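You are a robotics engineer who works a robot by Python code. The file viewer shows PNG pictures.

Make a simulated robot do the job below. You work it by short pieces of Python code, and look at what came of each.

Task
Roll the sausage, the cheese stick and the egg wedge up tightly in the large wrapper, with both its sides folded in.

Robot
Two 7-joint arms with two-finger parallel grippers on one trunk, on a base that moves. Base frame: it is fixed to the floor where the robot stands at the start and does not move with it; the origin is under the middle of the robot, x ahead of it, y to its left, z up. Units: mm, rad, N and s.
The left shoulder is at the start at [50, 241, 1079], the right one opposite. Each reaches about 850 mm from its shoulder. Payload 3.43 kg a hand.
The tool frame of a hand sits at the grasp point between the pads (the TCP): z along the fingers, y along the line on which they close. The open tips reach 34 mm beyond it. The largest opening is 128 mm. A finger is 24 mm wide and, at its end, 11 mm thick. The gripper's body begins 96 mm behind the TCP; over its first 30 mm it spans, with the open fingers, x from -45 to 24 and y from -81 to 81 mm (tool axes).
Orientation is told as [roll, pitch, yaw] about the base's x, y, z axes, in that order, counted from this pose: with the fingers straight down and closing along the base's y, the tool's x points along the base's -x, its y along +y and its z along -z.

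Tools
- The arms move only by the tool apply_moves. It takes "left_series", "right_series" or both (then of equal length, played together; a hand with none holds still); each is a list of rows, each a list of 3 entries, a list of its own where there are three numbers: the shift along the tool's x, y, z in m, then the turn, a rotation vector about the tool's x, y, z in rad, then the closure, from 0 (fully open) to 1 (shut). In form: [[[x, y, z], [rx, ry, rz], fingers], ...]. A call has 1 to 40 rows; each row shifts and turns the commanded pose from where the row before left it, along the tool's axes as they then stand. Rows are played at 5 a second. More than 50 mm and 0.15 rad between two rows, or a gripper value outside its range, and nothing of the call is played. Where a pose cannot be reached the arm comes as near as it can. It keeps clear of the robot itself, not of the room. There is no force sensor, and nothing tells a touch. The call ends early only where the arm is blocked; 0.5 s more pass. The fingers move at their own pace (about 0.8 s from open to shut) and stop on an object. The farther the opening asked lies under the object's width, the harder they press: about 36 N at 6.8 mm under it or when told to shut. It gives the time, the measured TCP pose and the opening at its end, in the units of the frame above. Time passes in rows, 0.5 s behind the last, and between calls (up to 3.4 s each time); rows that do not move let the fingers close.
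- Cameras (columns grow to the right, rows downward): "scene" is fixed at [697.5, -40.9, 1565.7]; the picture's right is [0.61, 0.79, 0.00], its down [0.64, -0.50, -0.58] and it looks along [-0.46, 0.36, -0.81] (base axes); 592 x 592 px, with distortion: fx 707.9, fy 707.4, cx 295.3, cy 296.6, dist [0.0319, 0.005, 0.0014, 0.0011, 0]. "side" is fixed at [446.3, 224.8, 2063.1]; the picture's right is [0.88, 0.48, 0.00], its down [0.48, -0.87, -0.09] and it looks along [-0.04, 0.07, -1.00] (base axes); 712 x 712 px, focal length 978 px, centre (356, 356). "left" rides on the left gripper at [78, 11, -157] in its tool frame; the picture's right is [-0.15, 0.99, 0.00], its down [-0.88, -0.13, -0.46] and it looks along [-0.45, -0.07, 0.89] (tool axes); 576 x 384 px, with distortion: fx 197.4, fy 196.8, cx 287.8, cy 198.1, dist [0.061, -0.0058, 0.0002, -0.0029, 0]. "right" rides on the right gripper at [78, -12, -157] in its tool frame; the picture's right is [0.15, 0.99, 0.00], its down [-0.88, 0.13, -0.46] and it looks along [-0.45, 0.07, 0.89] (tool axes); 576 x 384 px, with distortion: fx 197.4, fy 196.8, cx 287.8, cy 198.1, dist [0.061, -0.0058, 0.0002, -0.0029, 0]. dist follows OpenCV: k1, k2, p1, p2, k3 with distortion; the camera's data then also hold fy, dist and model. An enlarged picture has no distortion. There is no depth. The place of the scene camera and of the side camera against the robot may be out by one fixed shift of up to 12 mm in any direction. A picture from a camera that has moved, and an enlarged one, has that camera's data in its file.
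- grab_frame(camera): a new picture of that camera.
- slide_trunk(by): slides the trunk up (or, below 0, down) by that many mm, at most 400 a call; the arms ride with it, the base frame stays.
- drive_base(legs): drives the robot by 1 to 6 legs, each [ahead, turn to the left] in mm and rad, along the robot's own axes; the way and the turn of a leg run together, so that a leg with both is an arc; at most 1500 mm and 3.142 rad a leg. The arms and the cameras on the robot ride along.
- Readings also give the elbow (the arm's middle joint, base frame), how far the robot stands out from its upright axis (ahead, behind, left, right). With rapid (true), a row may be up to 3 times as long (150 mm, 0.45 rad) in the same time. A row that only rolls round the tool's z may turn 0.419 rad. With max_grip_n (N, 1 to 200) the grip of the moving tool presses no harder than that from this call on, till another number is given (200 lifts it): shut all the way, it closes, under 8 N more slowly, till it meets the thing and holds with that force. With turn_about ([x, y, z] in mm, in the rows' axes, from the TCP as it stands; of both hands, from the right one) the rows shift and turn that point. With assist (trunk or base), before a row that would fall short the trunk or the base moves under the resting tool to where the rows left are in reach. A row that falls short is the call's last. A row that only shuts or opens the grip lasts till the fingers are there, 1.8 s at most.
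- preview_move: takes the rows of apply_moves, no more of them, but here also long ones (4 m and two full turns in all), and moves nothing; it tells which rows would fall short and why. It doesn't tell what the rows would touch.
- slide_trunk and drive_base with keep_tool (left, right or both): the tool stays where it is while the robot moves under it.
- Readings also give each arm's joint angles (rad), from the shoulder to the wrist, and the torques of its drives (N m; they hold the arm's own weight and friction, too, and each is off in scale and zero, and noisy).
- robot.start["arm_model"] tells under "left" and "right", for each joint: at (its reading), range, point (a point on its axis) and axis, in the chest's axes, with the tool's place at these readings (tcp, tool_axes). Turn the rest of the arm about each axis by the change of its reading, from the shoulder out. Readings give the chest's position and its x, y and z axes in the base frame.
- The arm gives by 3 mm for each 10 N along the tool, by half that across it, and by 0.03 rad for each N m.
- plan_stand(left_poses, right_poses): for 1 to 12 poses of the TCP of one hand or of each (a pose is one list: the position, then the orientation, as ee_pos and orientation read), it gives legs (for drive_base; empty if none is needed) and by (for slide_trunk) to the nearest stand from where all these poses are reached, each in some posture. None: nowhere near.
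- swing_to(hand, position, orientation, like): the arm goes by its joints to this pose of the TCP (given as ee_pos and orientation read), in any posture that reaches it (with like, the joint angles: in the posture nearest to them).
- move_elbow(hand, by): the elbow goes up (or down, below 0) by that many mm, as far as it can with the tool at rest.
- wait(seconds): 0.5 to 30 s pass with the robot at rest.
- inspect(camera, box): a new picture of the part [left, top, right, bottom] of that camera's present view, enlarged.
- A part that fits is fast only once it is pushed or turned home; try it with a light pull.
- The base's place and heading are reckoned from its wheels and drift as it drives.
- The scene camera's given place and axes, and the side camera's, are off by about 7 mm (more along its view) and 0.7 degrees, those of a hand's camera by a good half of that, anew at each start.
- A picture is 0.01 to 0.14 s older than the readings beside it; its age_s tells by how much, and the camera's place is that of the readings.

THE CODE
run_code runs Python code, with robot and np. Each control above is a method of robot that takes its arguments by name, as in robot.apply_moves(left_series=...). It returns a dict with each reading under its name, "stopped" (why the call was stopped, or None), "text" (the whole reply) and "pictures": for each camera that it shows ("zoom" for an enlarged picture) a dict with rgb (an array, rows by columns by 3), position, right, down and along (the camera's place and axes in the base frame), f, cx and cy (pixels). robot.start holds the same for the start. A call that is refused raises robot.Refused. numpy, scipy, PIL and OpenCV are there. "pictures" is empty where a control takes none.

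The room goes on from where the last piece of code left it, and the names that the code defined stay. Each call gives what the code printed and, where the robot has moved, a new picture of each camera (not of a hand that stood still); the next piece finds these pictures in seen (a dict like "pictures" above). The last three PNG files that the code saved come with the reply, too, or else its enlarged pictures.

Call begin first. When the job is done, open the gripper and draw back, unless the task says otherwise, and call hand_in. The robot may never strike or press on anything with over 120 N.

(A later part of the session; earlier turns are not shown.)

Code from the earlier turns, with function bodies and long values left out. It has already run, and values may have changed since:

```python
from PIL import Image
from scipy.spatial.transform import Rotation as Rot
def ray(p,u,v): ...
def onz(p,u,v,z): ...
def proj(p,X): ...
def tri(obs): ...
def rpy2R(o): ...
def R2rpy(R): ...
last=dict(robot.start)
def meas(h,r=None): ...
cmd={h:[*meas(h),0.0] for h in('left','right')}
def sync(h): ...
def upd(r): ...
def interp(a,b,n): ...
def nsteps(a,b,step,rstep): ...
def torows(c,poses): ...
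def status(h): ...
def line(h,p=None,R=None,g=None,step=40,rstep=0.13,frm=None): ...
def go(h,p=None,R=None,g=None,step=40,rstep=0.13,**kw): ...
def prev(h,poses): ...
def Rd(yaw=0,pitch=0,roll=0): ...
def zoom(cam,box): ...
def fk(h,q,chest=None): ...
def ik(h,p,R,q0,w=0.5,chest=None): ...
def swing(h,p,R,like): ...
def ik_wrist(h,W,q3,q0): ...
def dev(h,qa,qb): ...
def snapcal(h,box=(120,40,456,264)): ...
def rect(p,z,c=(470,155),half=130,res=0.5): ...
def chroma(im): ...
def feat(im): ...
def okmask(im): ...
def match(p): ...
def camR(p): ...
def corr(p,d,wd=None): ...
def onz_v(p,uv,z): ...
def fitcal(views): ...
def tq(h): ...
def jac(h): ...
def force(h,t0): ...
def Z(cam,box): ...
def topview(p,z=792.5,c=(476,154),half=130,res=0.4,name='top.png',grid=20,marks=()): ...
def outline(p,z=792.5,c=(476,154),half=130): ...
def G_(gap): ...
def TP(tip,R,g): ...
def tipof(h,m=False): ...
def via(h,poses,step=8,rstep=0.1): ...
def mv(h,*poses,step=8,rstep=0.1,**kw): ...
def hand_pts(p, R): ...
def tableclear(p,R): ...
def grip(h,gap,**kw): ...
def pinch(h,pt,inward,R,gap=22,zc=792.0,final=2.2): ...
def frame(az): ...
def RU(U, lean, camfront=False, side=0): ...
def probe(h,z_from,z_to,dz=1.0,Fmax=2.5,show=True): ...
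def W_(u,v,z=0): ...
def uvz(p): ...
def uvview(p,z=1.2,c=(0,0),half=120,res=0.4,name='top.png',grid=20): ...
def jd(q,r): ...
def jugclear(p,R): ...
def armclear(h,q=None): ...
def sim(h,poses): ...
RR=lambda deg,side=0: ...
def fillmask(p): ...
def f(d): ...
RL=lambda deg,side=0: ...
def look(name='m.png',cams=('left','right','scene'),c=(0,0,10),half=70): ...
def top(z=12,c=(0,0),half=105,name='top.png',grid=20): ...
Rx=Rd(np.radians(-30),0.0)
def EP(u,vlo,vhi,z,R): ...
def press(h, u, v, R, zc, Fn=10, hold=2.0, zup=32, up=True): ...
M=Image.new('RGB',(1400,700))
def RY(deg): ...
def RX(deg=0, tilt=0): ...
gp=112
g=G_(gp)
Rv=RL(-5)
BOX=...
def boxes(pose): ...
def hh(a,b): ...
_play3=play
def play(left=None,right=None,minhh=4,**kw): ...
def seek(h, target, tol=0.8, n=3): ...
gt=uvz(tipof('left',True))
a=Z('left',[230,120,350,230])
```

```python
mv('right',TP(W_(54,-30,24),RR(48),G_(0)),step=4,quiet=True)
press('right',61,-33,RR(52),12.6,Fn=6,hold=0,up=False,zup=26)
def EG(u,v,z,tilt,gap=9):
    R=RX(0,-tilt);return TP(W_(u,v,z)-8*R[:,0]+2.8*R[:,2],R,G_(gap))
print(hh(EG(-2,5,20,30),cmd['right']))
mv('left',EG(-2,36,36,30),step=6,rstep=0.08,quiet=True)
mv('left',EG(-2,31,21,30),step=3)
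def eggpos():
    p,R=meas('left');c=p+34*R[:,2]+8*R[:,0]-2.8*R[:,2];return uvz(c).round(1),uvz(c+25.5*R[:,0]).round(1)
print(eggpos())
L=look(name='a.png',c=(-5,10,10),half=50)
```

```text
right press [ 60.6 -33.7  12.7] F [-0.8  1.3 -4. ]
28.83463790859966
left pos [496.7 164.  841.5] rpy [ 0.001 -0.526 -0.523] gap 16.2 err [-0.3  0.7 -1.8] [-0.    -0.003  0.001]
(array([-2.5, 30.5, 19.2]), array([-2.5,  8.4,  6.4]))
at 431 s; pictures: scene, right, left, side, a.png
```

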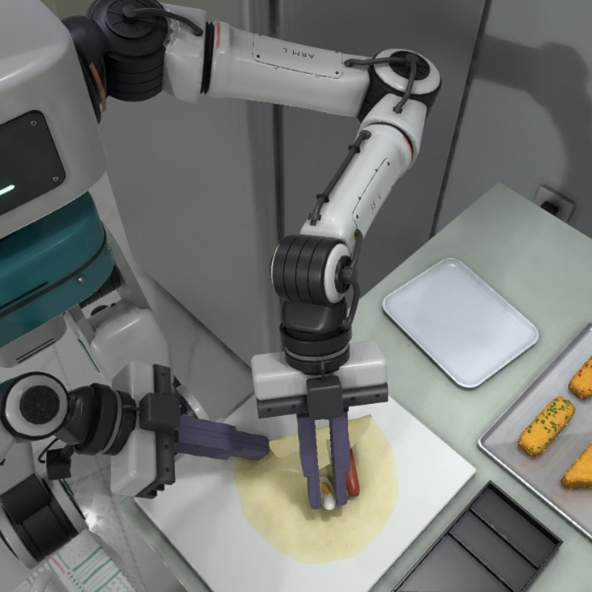

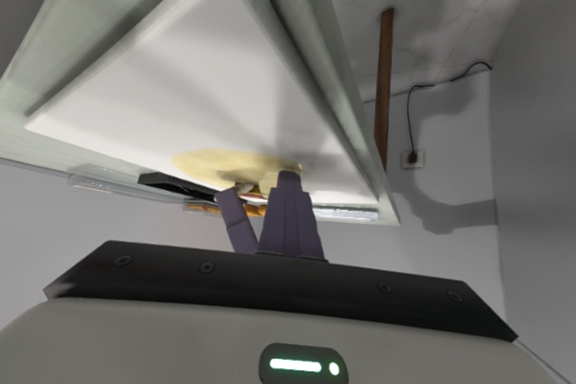

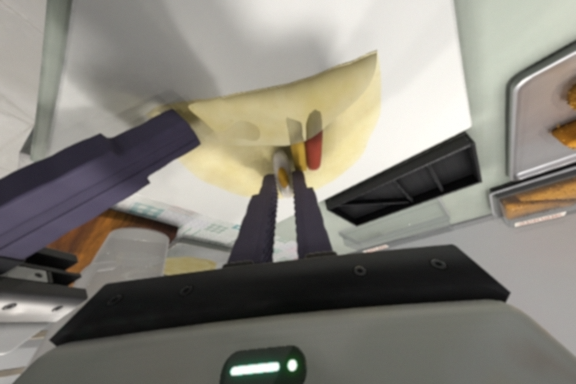

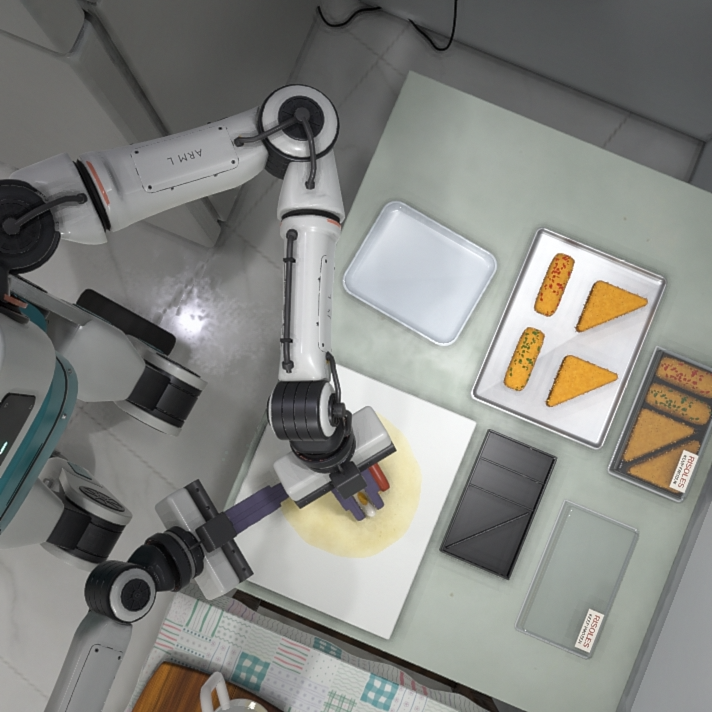

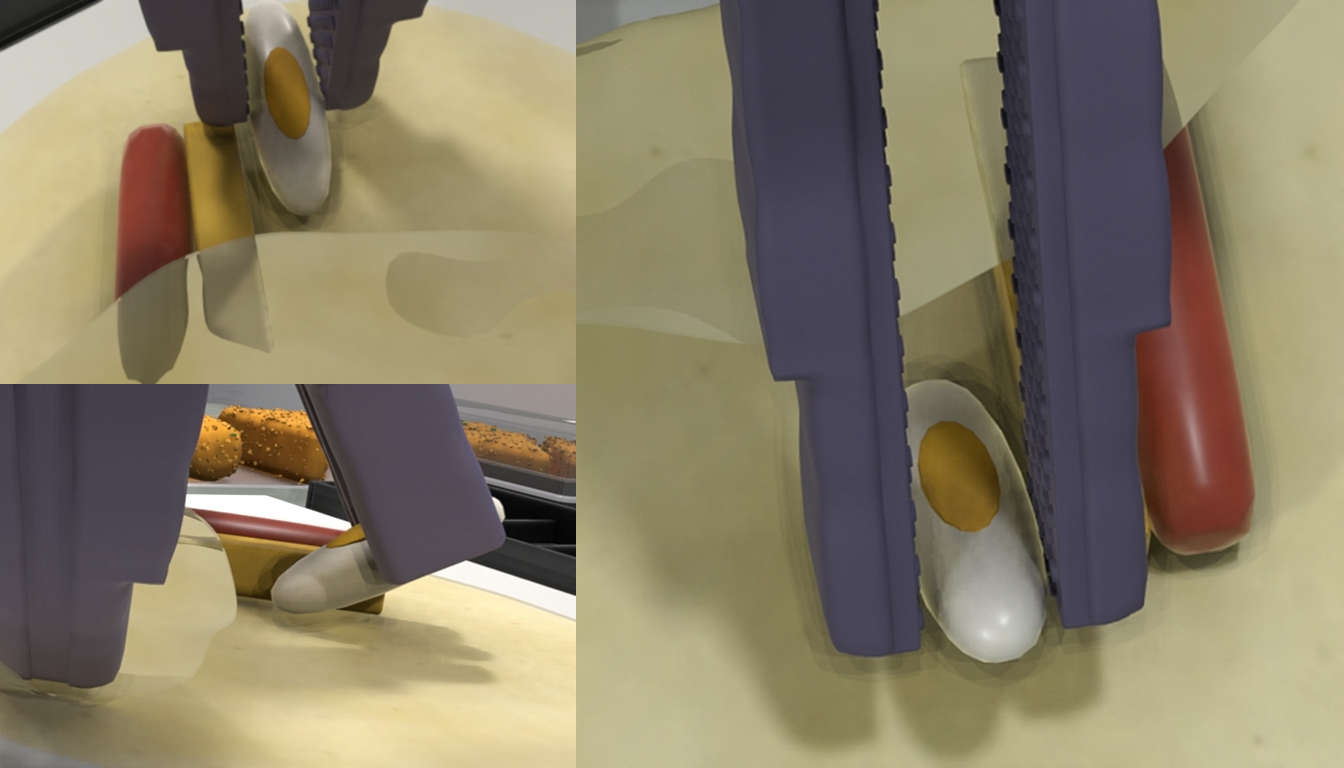

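```python
mv('left',EG(-2,13,21.5,30),step=2,quiet=True);print(eggpos())
L=look(name='a.png',c=(-5,0,10),half=50)
mv('left',EG(-2,8,22,18),EG(-4,3,24,4),step=2,rstep=0.04,quiet=True);print(eggpos())
L=look(name='b.png',c=(-5,-5,10),half=55)
```

```text
(array([-3. , 12.1, 20.5]), array([-3. , -9.9,  7.6]))
(array([-3.4,  3.1, 22.6]), array([ -3.5, -22.4,  20.8]))
at 436 s; pictures: scene, left, side, a.png, b.png
```

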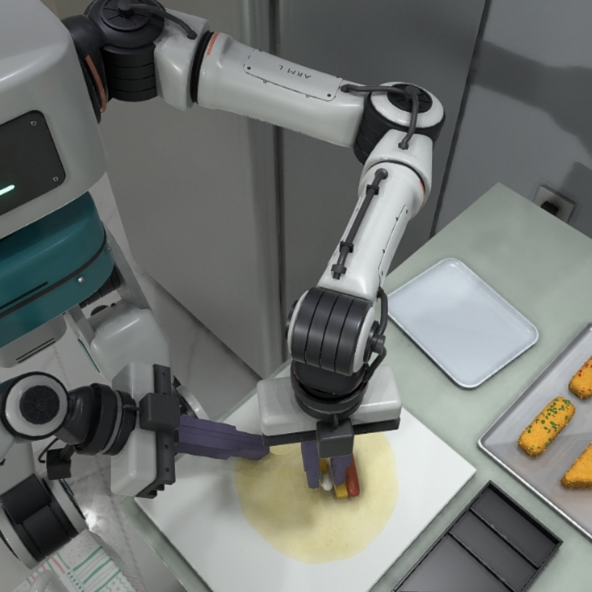

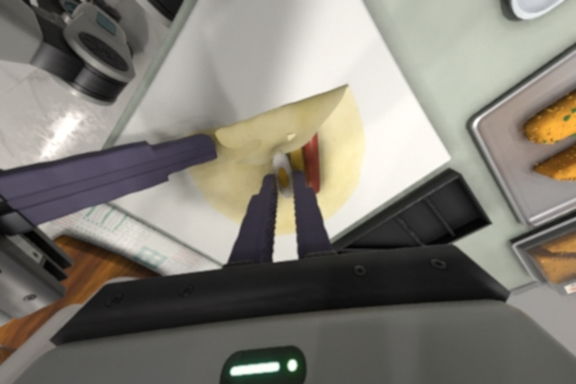

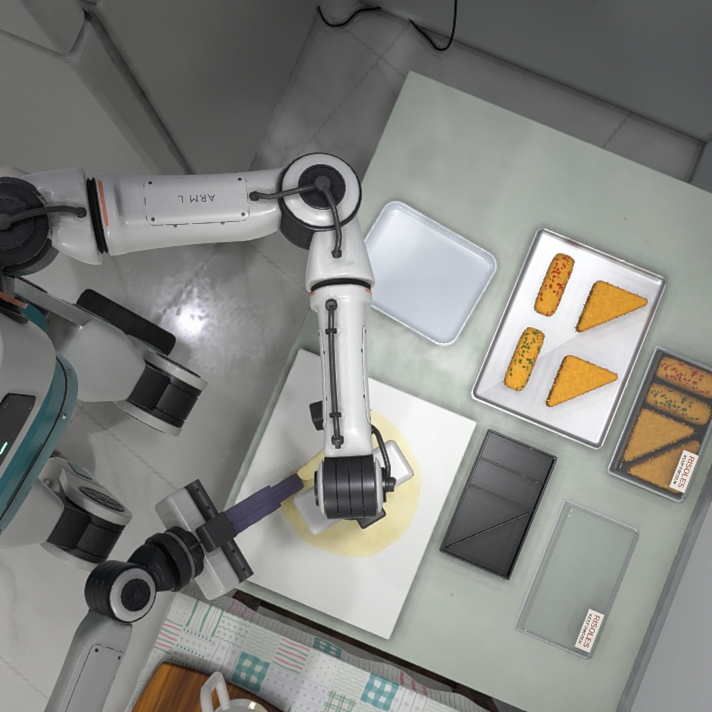

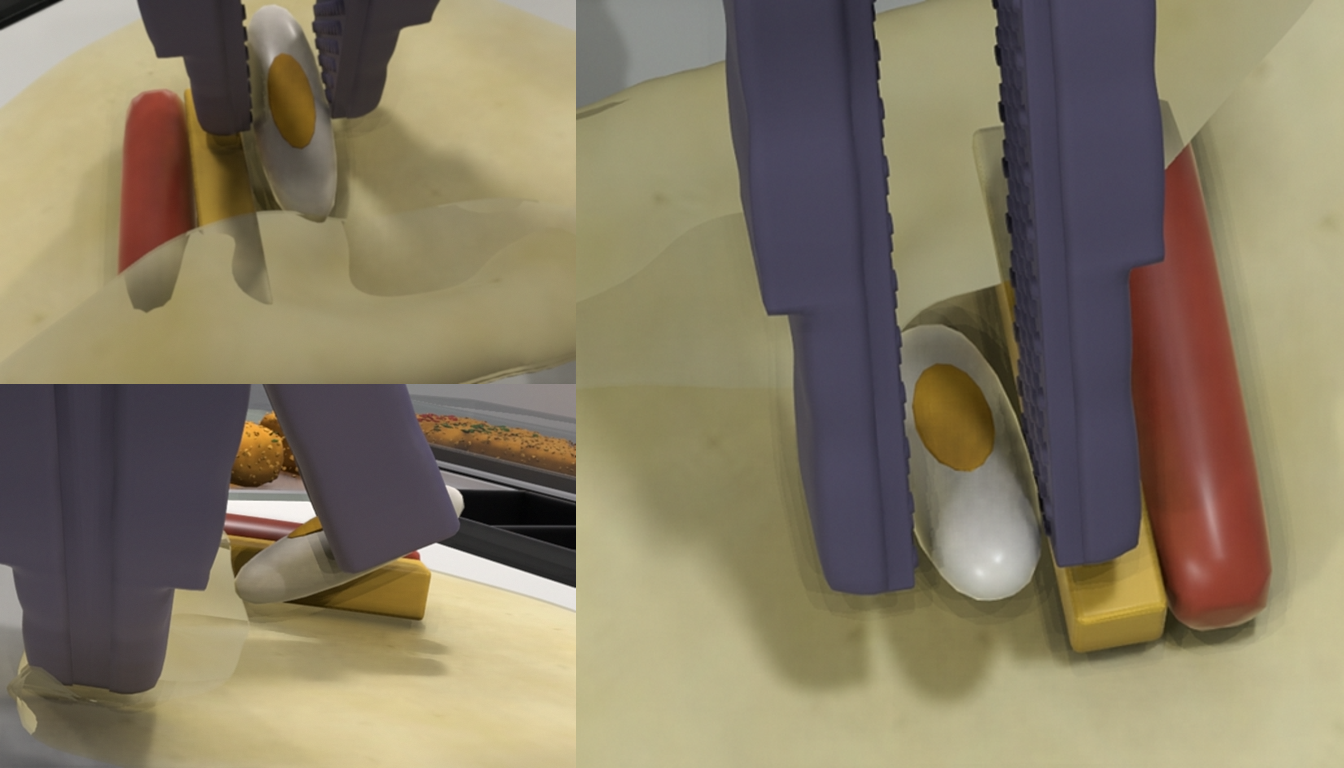

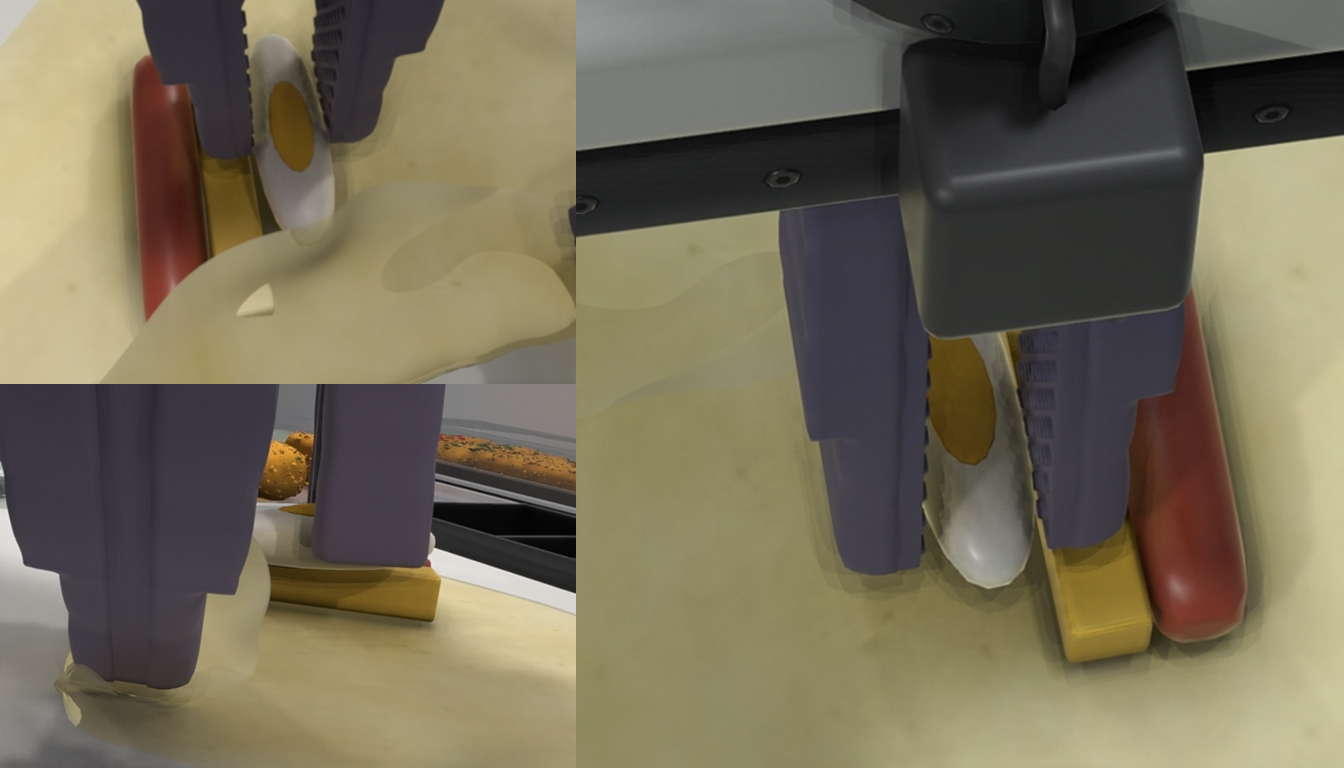

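```python
mv('left',EG(-12,0,25,2),EG(-21.3,-3,24.5,0),step=2,rstep=0.04,quiet=True);print(eggpos())
L=look(name='b.png',c=(-15,-10,10),half=60)
uvview(L['left'],z=16,c=(-15,-10),half=50,res=0.15,grid=10);
```

```text
(array([-22. ,  -2.6,  22. ]), array([-22. , -28.1,  21.8]))
at 438 s; pictures: scene, left, side, b.png, top.png
```

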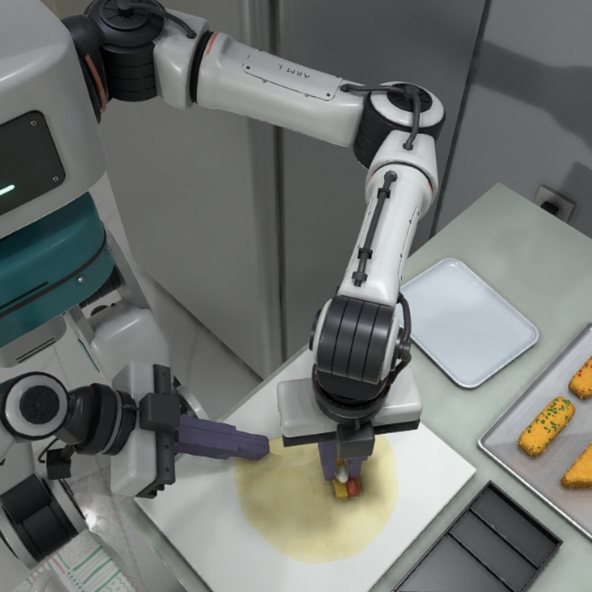

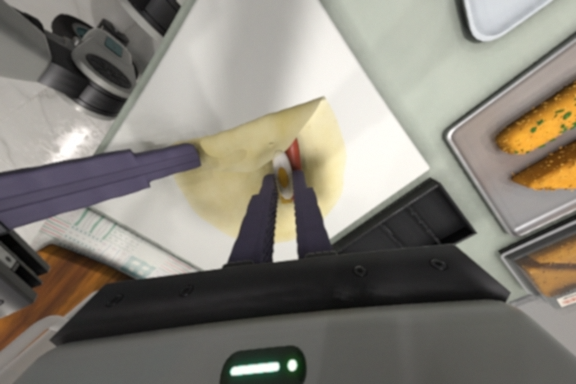

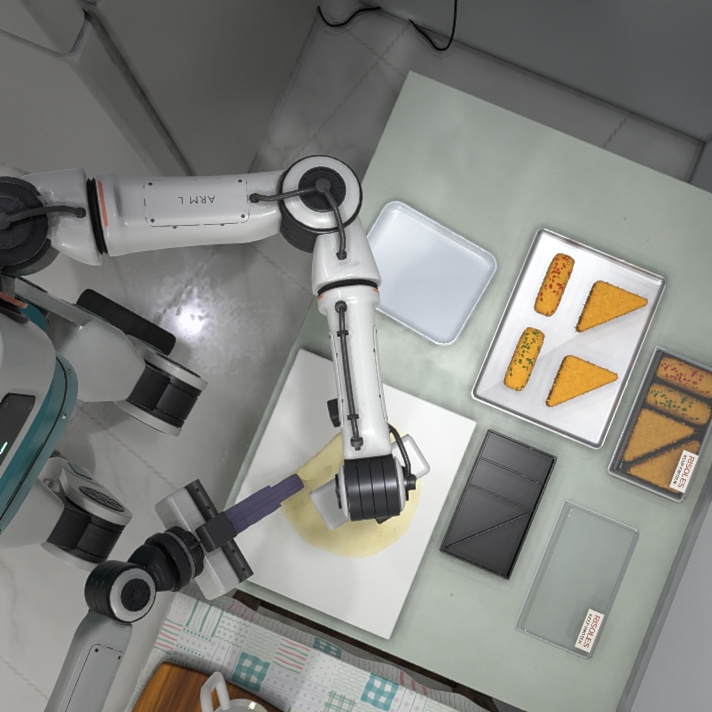

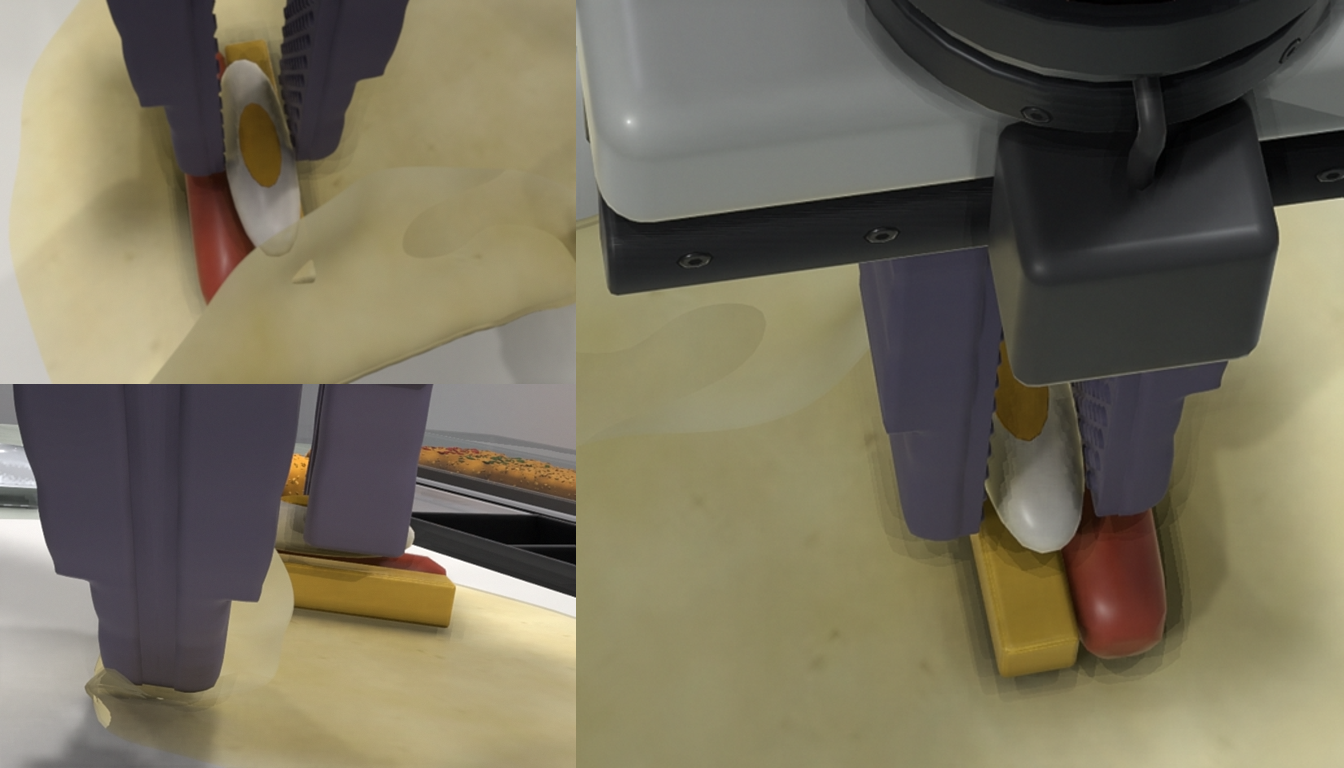

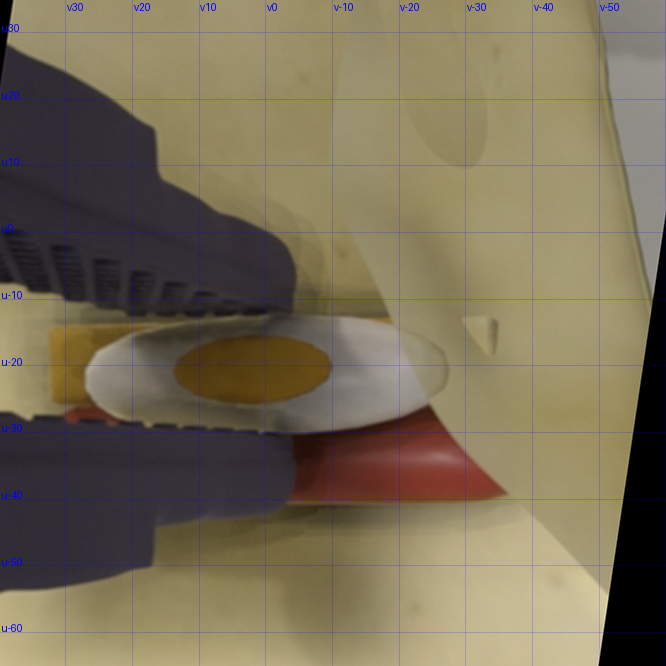

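```python
t0=tq('left')
mv('left',EG(-21.0,-3,22.0,0),quiet=True);print(eggpos(),force('left',t0).round(1))
mv('right',TP(W_(61,-33,32),RR(52),G_(0)),TP(W_(14,-76,36),RR(52),G_(0)),step=6,quiet=True)
mv('right',TP(W_(12,-74,14),RR(52),G_(0)),step=4);print(uvz(tipof('right',True)).round(1),armclear('right'))
L=look(name='a.png',c=(-5,-30,10),half=70)
mv('right',TP(W_(12,-66,14),RR(52),G_(0)),TP(W_(12,-54,19),RR(52),G_(0)),step=1.5);print(uvz(tipof('right',True)).round(1))
L=look(name='b.png',c=(-5,-25,10),half=70)
```

```text
(array([-21.8,  -3.6,  20.6]), array([-21.8, -29.1,  20.4])) [-2.2  2.2 -1.1]
right pos [393.  176.3 827. ] rpy [ 0.003 -0.909  1.045] gap 0.0 err [-0.1  0.2  0.8] [0.002 0.001 0.   ]
[ 11.9 -74.3  14.8] 47.33919560030415
right pos [408.4 166.7 831.6] rpy [ 0.001 -0.909  1.043] gap 0.0 err [-2.1  0.6  0.4] [ 0.002 -0.    -0.003]
[ 12.5 -56.   19.4]
at 448 s; pictures: scene, right, side, a.png, b.png
```

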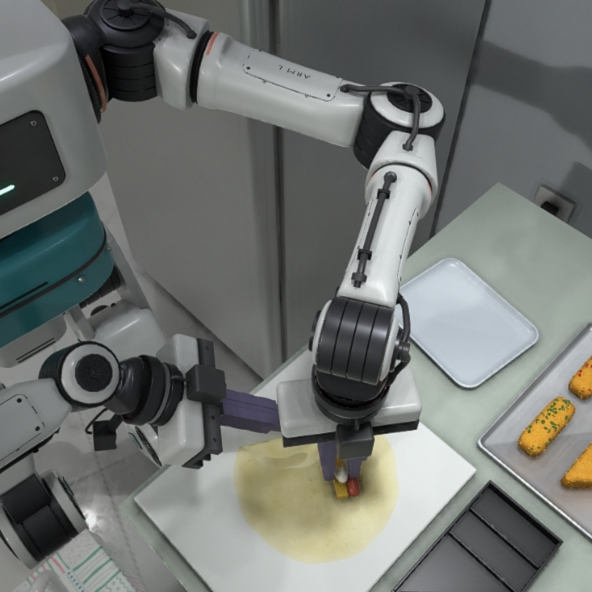

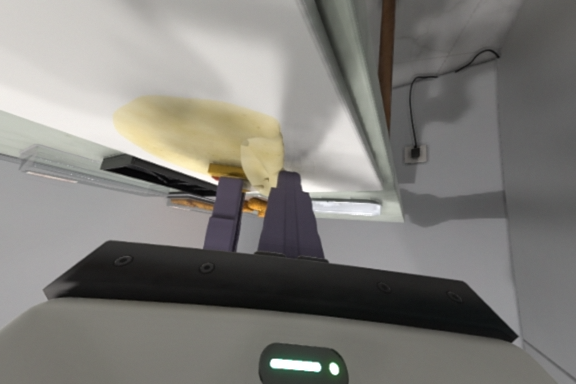

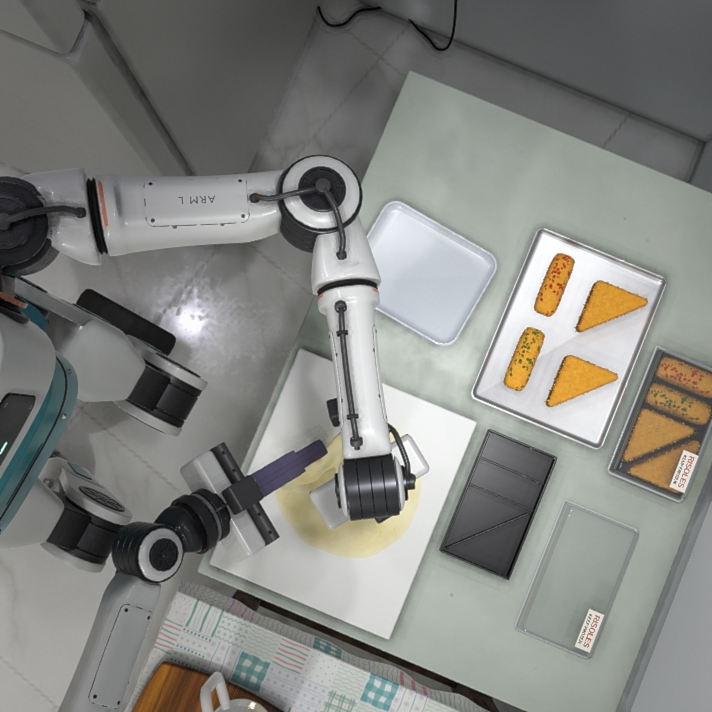

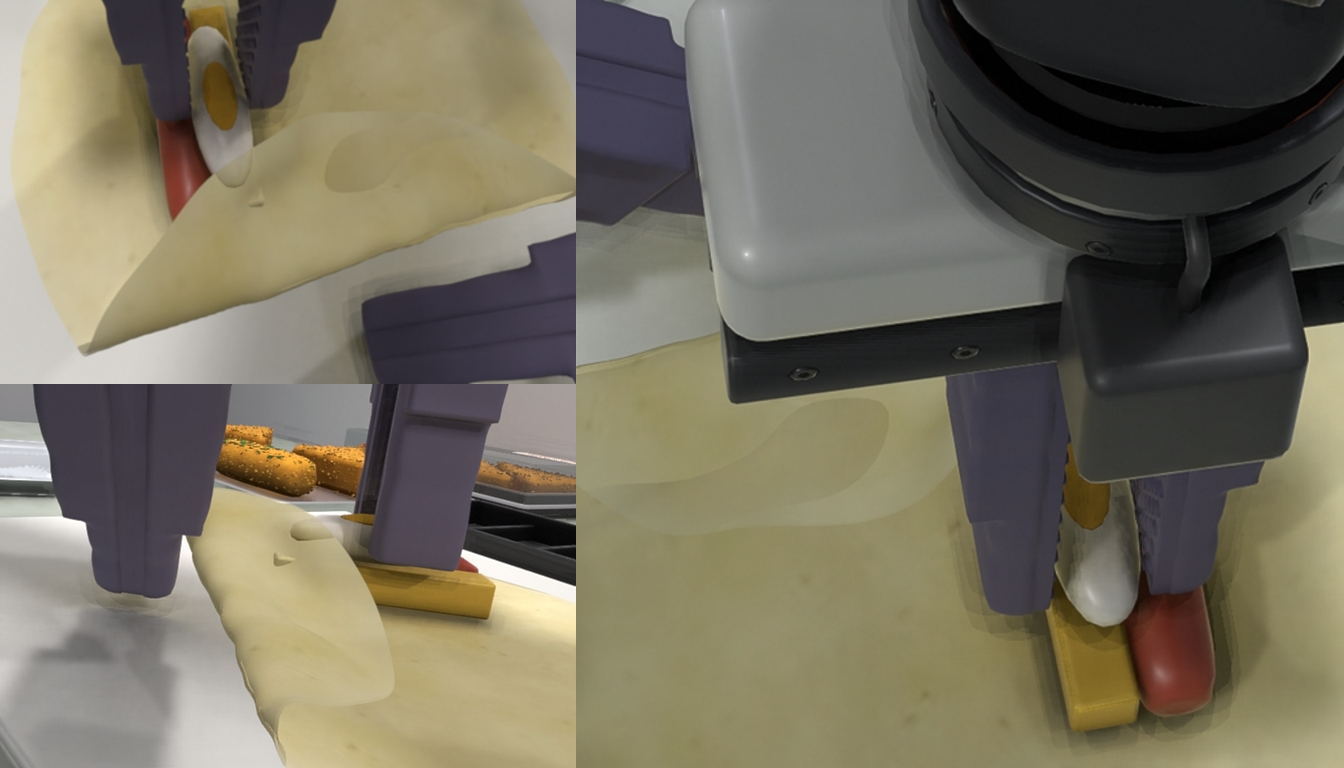

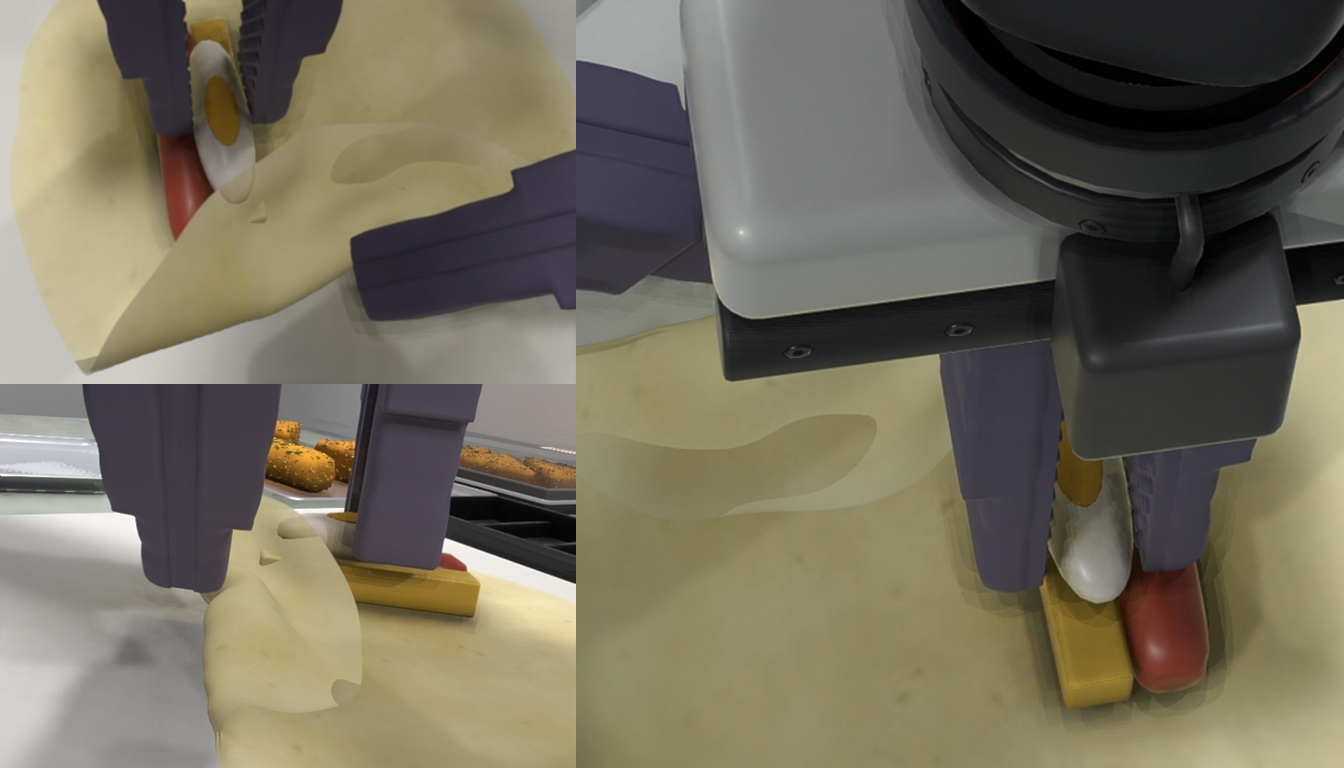

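```python
Rq=RR(48,15)
print([round(hh(cmd['left'],TP(W_(-20,v,16),Rq,1))) for v in(-78,-55)],sim('right',via('right',[TP(W_(-20,-78,16),Rq,1)],step=20)))
mv('right',TP(W_(8,-76,24),RR(52),G_(0)),TP(W_(-18,-80,20),Rq,G_(0)),TP(W_(-20,-78,14),Rq,G_(0)),step=5,rstep=0.06);print(uvz(tipof('right',True)).round(1),armclear('right'))
mv('right',TP(W_(-20,-69,14),Rq,G_(0)),TP(W_(-20,-60,17),Rq,G_(0)),step=1.5);print(uvz(tipof('right',True)).round(1))
L=look(name='a.png',c=(-15,-30,10),half=70,cams=('left','right'))
mv('right',TP(W_(-20,-52,21),Rq,G_(0)),step=1.5);print(uvz(tipof('right',True)).round(1))
L=look(name='b.png',c=(-15,-25,10),half=70,cams=('left','right'))
M=Image.new('RGB',(1152,768));M.paste(Image.open('a.png'),(0,0));M.paste(Image.open('b.png'),(576,0));M.save('m.png')
import os;os.remove('a.png');os.remove('b.png')
uvview(L['left'],z=20,c=(-15,-15),half=60,res=0.2,grid=10);
```

```text
[10, 0] (50, array([ 1.56, -0.08, -1.89,  1.82, -2.59,  1.02, -1.97]), 0.0, array([ 358., -196., 1074.]))
right pos [399.9 210.4 826.1] rpy [-0.384 -0.802  1.333] gap 0.0 err [-1.4  0.3 -1.2] [ 0.001 -0.002  0.004]
[-19.6 -79.5  12.9] 59.587359047990276
Traceback (most recent call last):
  File "code84", line 5, in <module>
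    mv('right',TP(W_(-20,-69,14),Rq,G_(0)),TP(W_(-20,-60,17),Rq,G_(0)),step=1.5);print(uvz(tipof('right',True)).round(1))
    ~~^^^^^^^^^^^^^^^^^^^^^^^^^^^^^^^^^^^^^^^^^^^^^^^^^^^^^^^^^^^^^^^^^^^^^^^^^^
  File "code29", line 13, in mv
    def mv(h,*poses,step=8,rstep=0.1,**kw): return play(**{h:via(h,poses,step,rstep)},**kw)
                                                   ~~~~^^^^^^^^^^^^^^^^^^^^^^^^^^^^^^^^^^^^
  File "code79", line 22, in play
    if d<minhh: raise RuntimeError(f'hands too near {d:.0f}')
                ^^^^^^^^^^^^^^^^^^^^^^^^^^^^^^^^^^^^^^^^^^^^^
RuntimeError: hands too near 0
at 451 s; pictures: scene, right, side
```

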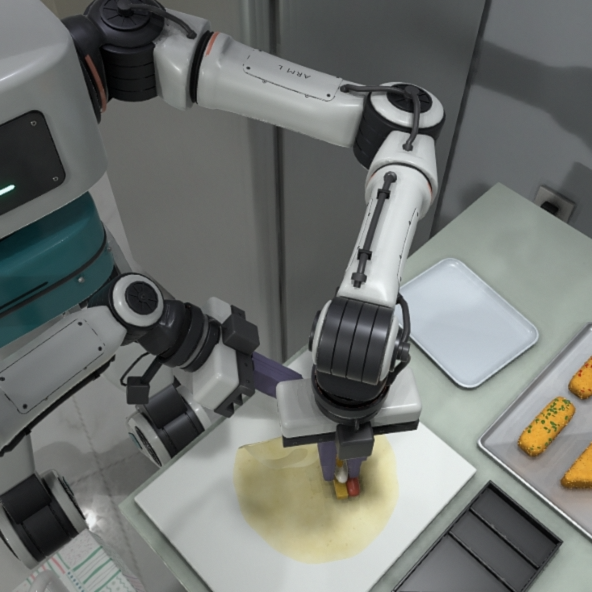

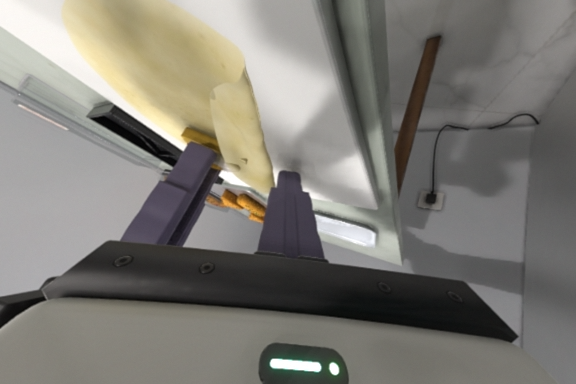

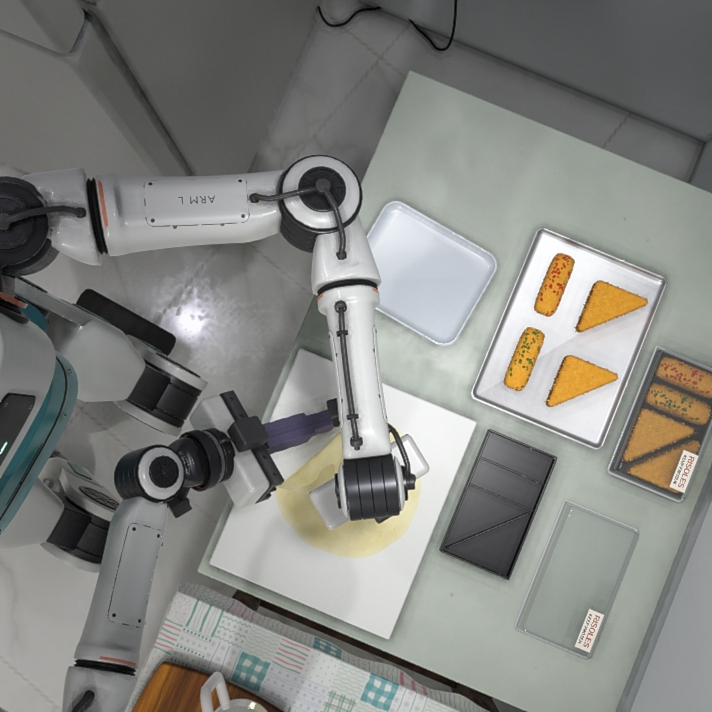

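```python
def RRy(lean,yaw,side=0): return Rot.from_rotvec([0,0,np.radians(yaw)]).as_matrix()@RR(lean,side)
for lean,yaw in[(48,0),(53,0),(53,-10),(53,-20),(55,-30)]:
    R=RRy(lean,yaw);P=TP(W_(-16,-52,21),R,1);Q=TP(W_(-16,-78,14),R,1)
    print(lean,yaw,round(hh(cmd['left'],P)),round(tableclear(Q[0],R)),sim('right',via('right',[Q,P],step=20)),prev('right',via('right',[Q,P])))
```

```text
48 0 0 53 (48, array([ 1.55,  0.09, -1.85,  1.79, -2.4 ,  0.74, -2.05]), 0.0, array([ 361., -250., 1074.])) every row is in reach
53 0 7 35 (40, array([ 1.49,  0.13, -1.85,  1.83, -2.6 ,  0.72, -1.95]), 0.0, array([ 359., -263., 1055.])) every row is in reach
53 -10 16 35 (40, array([ 1.44,  0.06, -1.82,  1.86, -2.69,  0.96, -1.79]), 0.0, array([ 358., -241., 1040.])) every row is in reach
53 -20 15 35 (36, array([ 1.41, -0.04, -1.8 ,  1.84, -2.73,  1.18, -1.64]), 0.0, array([ 355., -210., 1031.])) every row is in reach
55 -30 14 28 (37, array([ 1.37, -0.15, -1.81,  1.79, -2.79,  1.39, -1.51]), 0.0, array([ 347., -177., 1018.])) every row is in reach
at 451 s; pictures: scene, side
```

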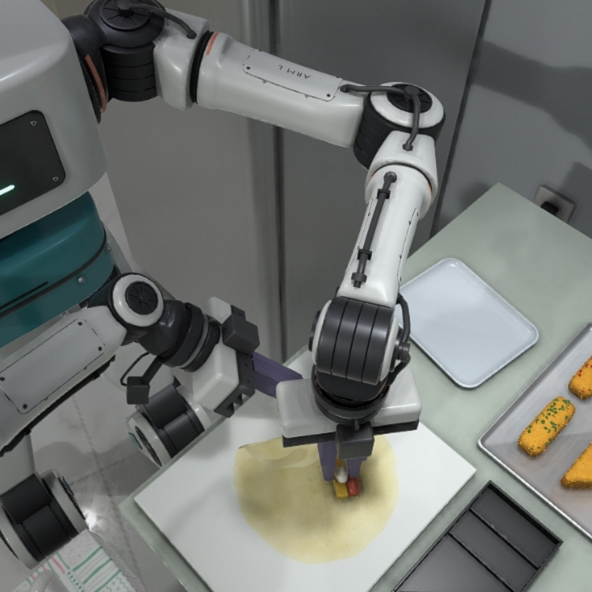

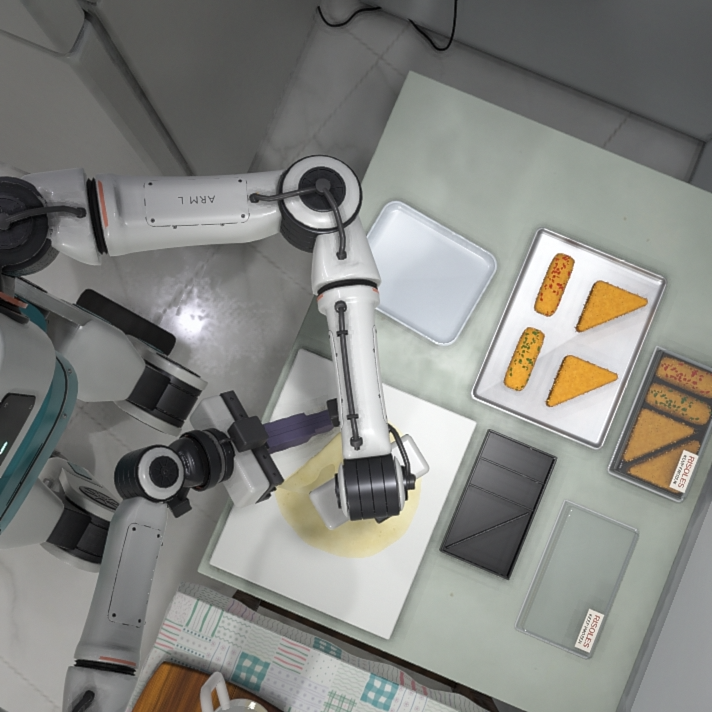

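```python
def multi(files,name='m.png',cols=2):
    I=[Image.open(f).copy() for f in files];w=max(i.size[0] for i in I);h=max(i.size[1] for i in I)
    M=Image.new('RGB',(w*min(cols,len(I)),h*int(np.ceil(len(I)/cols))))
    for k,i in enumerate(I): M.paste(i,(w*(k%cols),h*(k//cols)))
    for f in files: os.remove(f)
    M.save(name)
import os
Rq=RRy(53,-12)
mv('right',TP(W_(-17,-78,13),Rq,G_(0)),step=5,rstep=0.06);print(uvz(tipof('right',True)).round(1),armclear('right'))
mv('right',TP(W_(-17,-69,13),Rq,G_(0)),TP(W_(-17,-60,15),Rq,G_(0)),step=1.5);print(uvz(tipof('right',True)).round(1))
L=look(name='a.png',c=(-15,-30,10),half=70,cams=('left','right'))
mv('right',TP(W_(-17,-52,19),Rq,G_(0)),step=1.5);print(uvz(tipof('right',True)).round(1))
L=look(name='b.png',c=(-15,-25,10),half=70,cams=('left','right'))
multi(['a.png','b.png'])
uvview(L['left'],z=20,c=(-15,-15),half=60,res=0.2,grid=10);
```

```text
right pos [398.2 207.6 824.8] rpy [ 0.    -0.927  0.839] gap 0.0 err [-1.2  1.3  0. ] [ 0.001 -0.001  0.001]
[-17.6 -79.7  13.1] 38.23083856076573
right pos [412.6 196.7 826.9] rpy [-0.002 -0.926  0.838] gap 0.0 err [-2.4 -0.6  0.1] [-0.    -0.002 -0.001]
[-15.3 -61.7  15.2]
right pos [421.3 194.5 831.8] rpy [ 0.    -0.926  0.838] gap 0.0 err [-0.6  1.2  1. ] [ 0.001 -0.001  0.   ]
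[-17.8 -53.2  20.1]
at 457 s; pictures: scene, right, side, m.png, top.png
```

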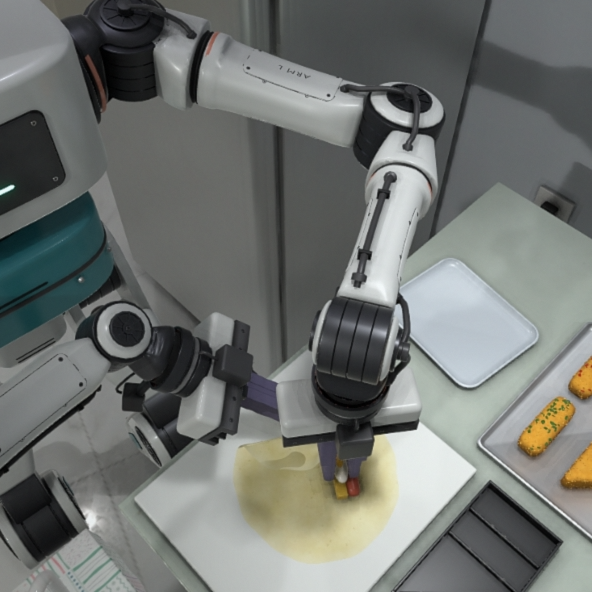

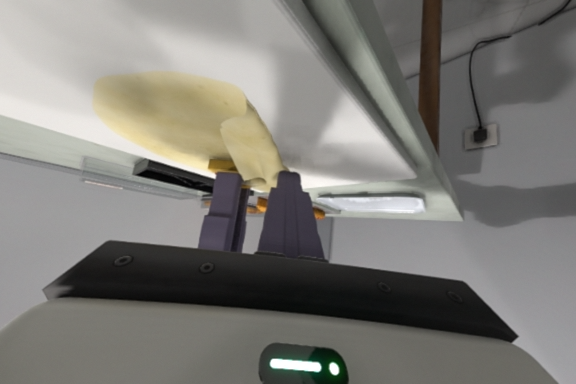

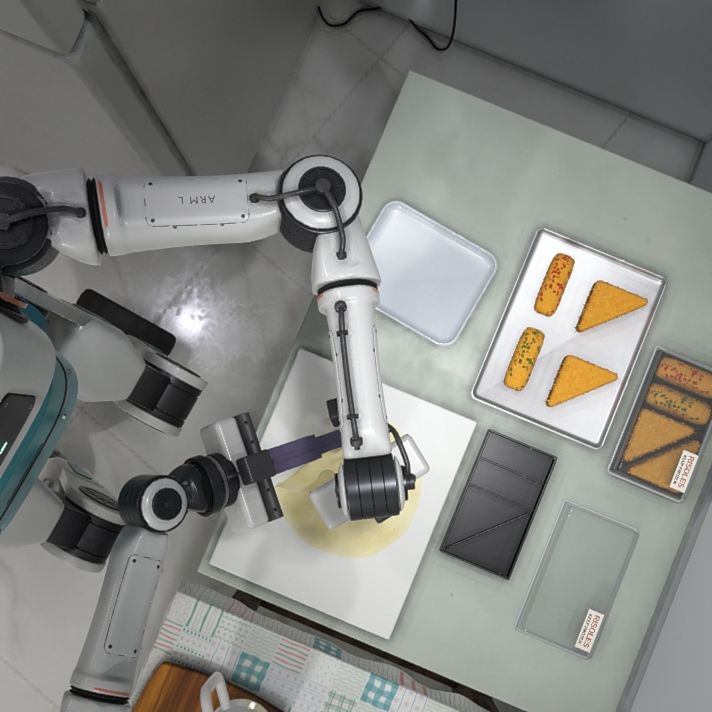

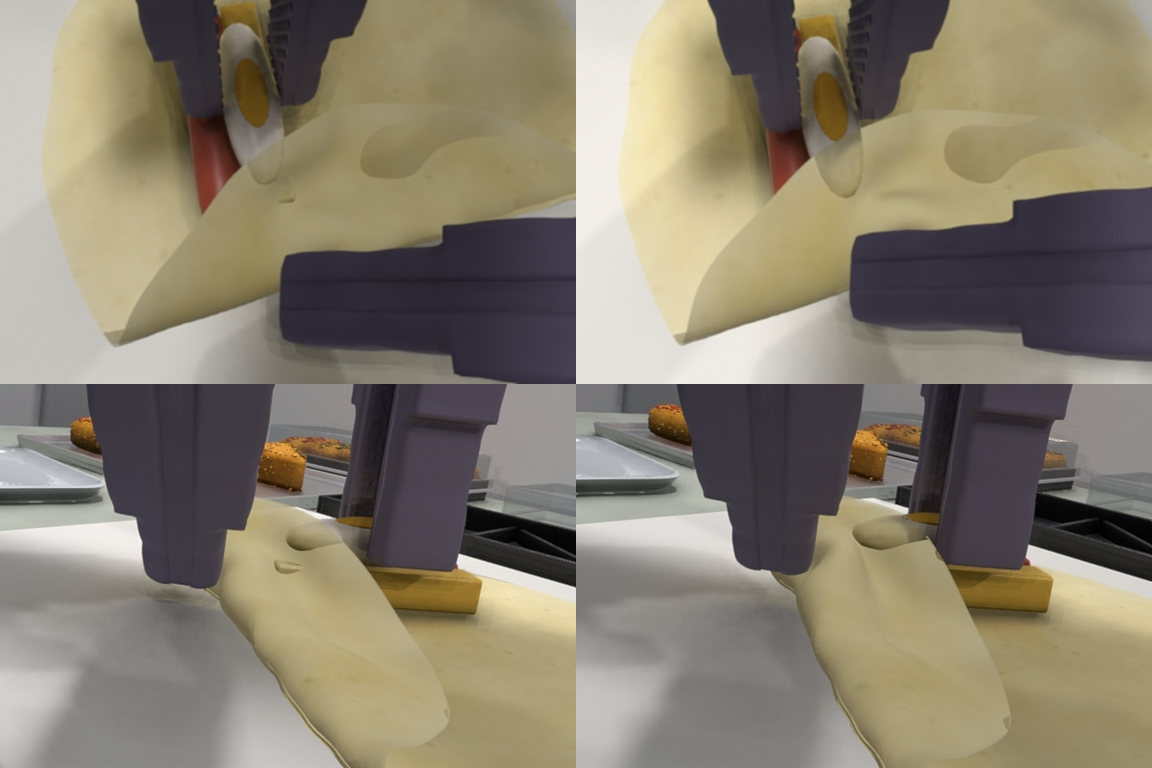

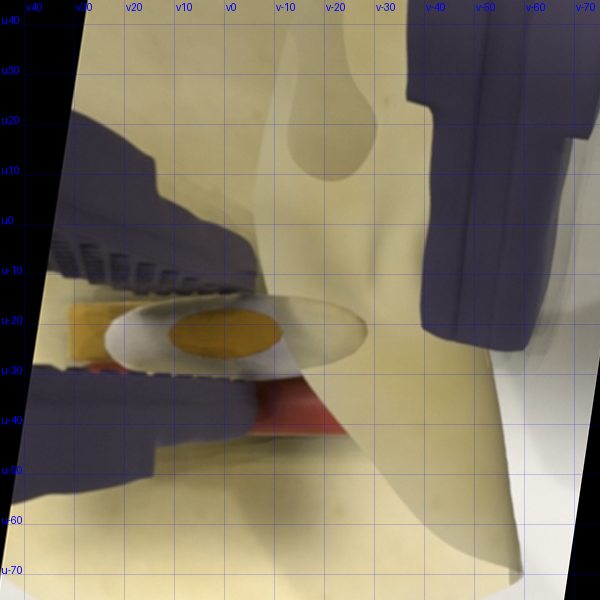

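```python
grip('left',22,max_grip_n=200)
t=uvz(tipof('left'))
mv('left',TP(W_(t[0],t[1]+6,t[2]+10),Rx,G_(22)),TP(W_(t[0]-10,t[1]+25,60),Rx,G_(22)),step=4,quiet=True)
mv('left',TP(W_(-50,20,70),RL(-20),G_(22)),TP(W_(-65,0,60),RL(-40),G_(128)),step=15,quiet=True)
top(z=14,c=(-10,0),half=90,grid=10)
L=look(name='a.png',c=(-15,-10,10),half=70)
```

```text
left gap 22.3
at 465 s; pictures: scene, left, side, top.png, a.png
```

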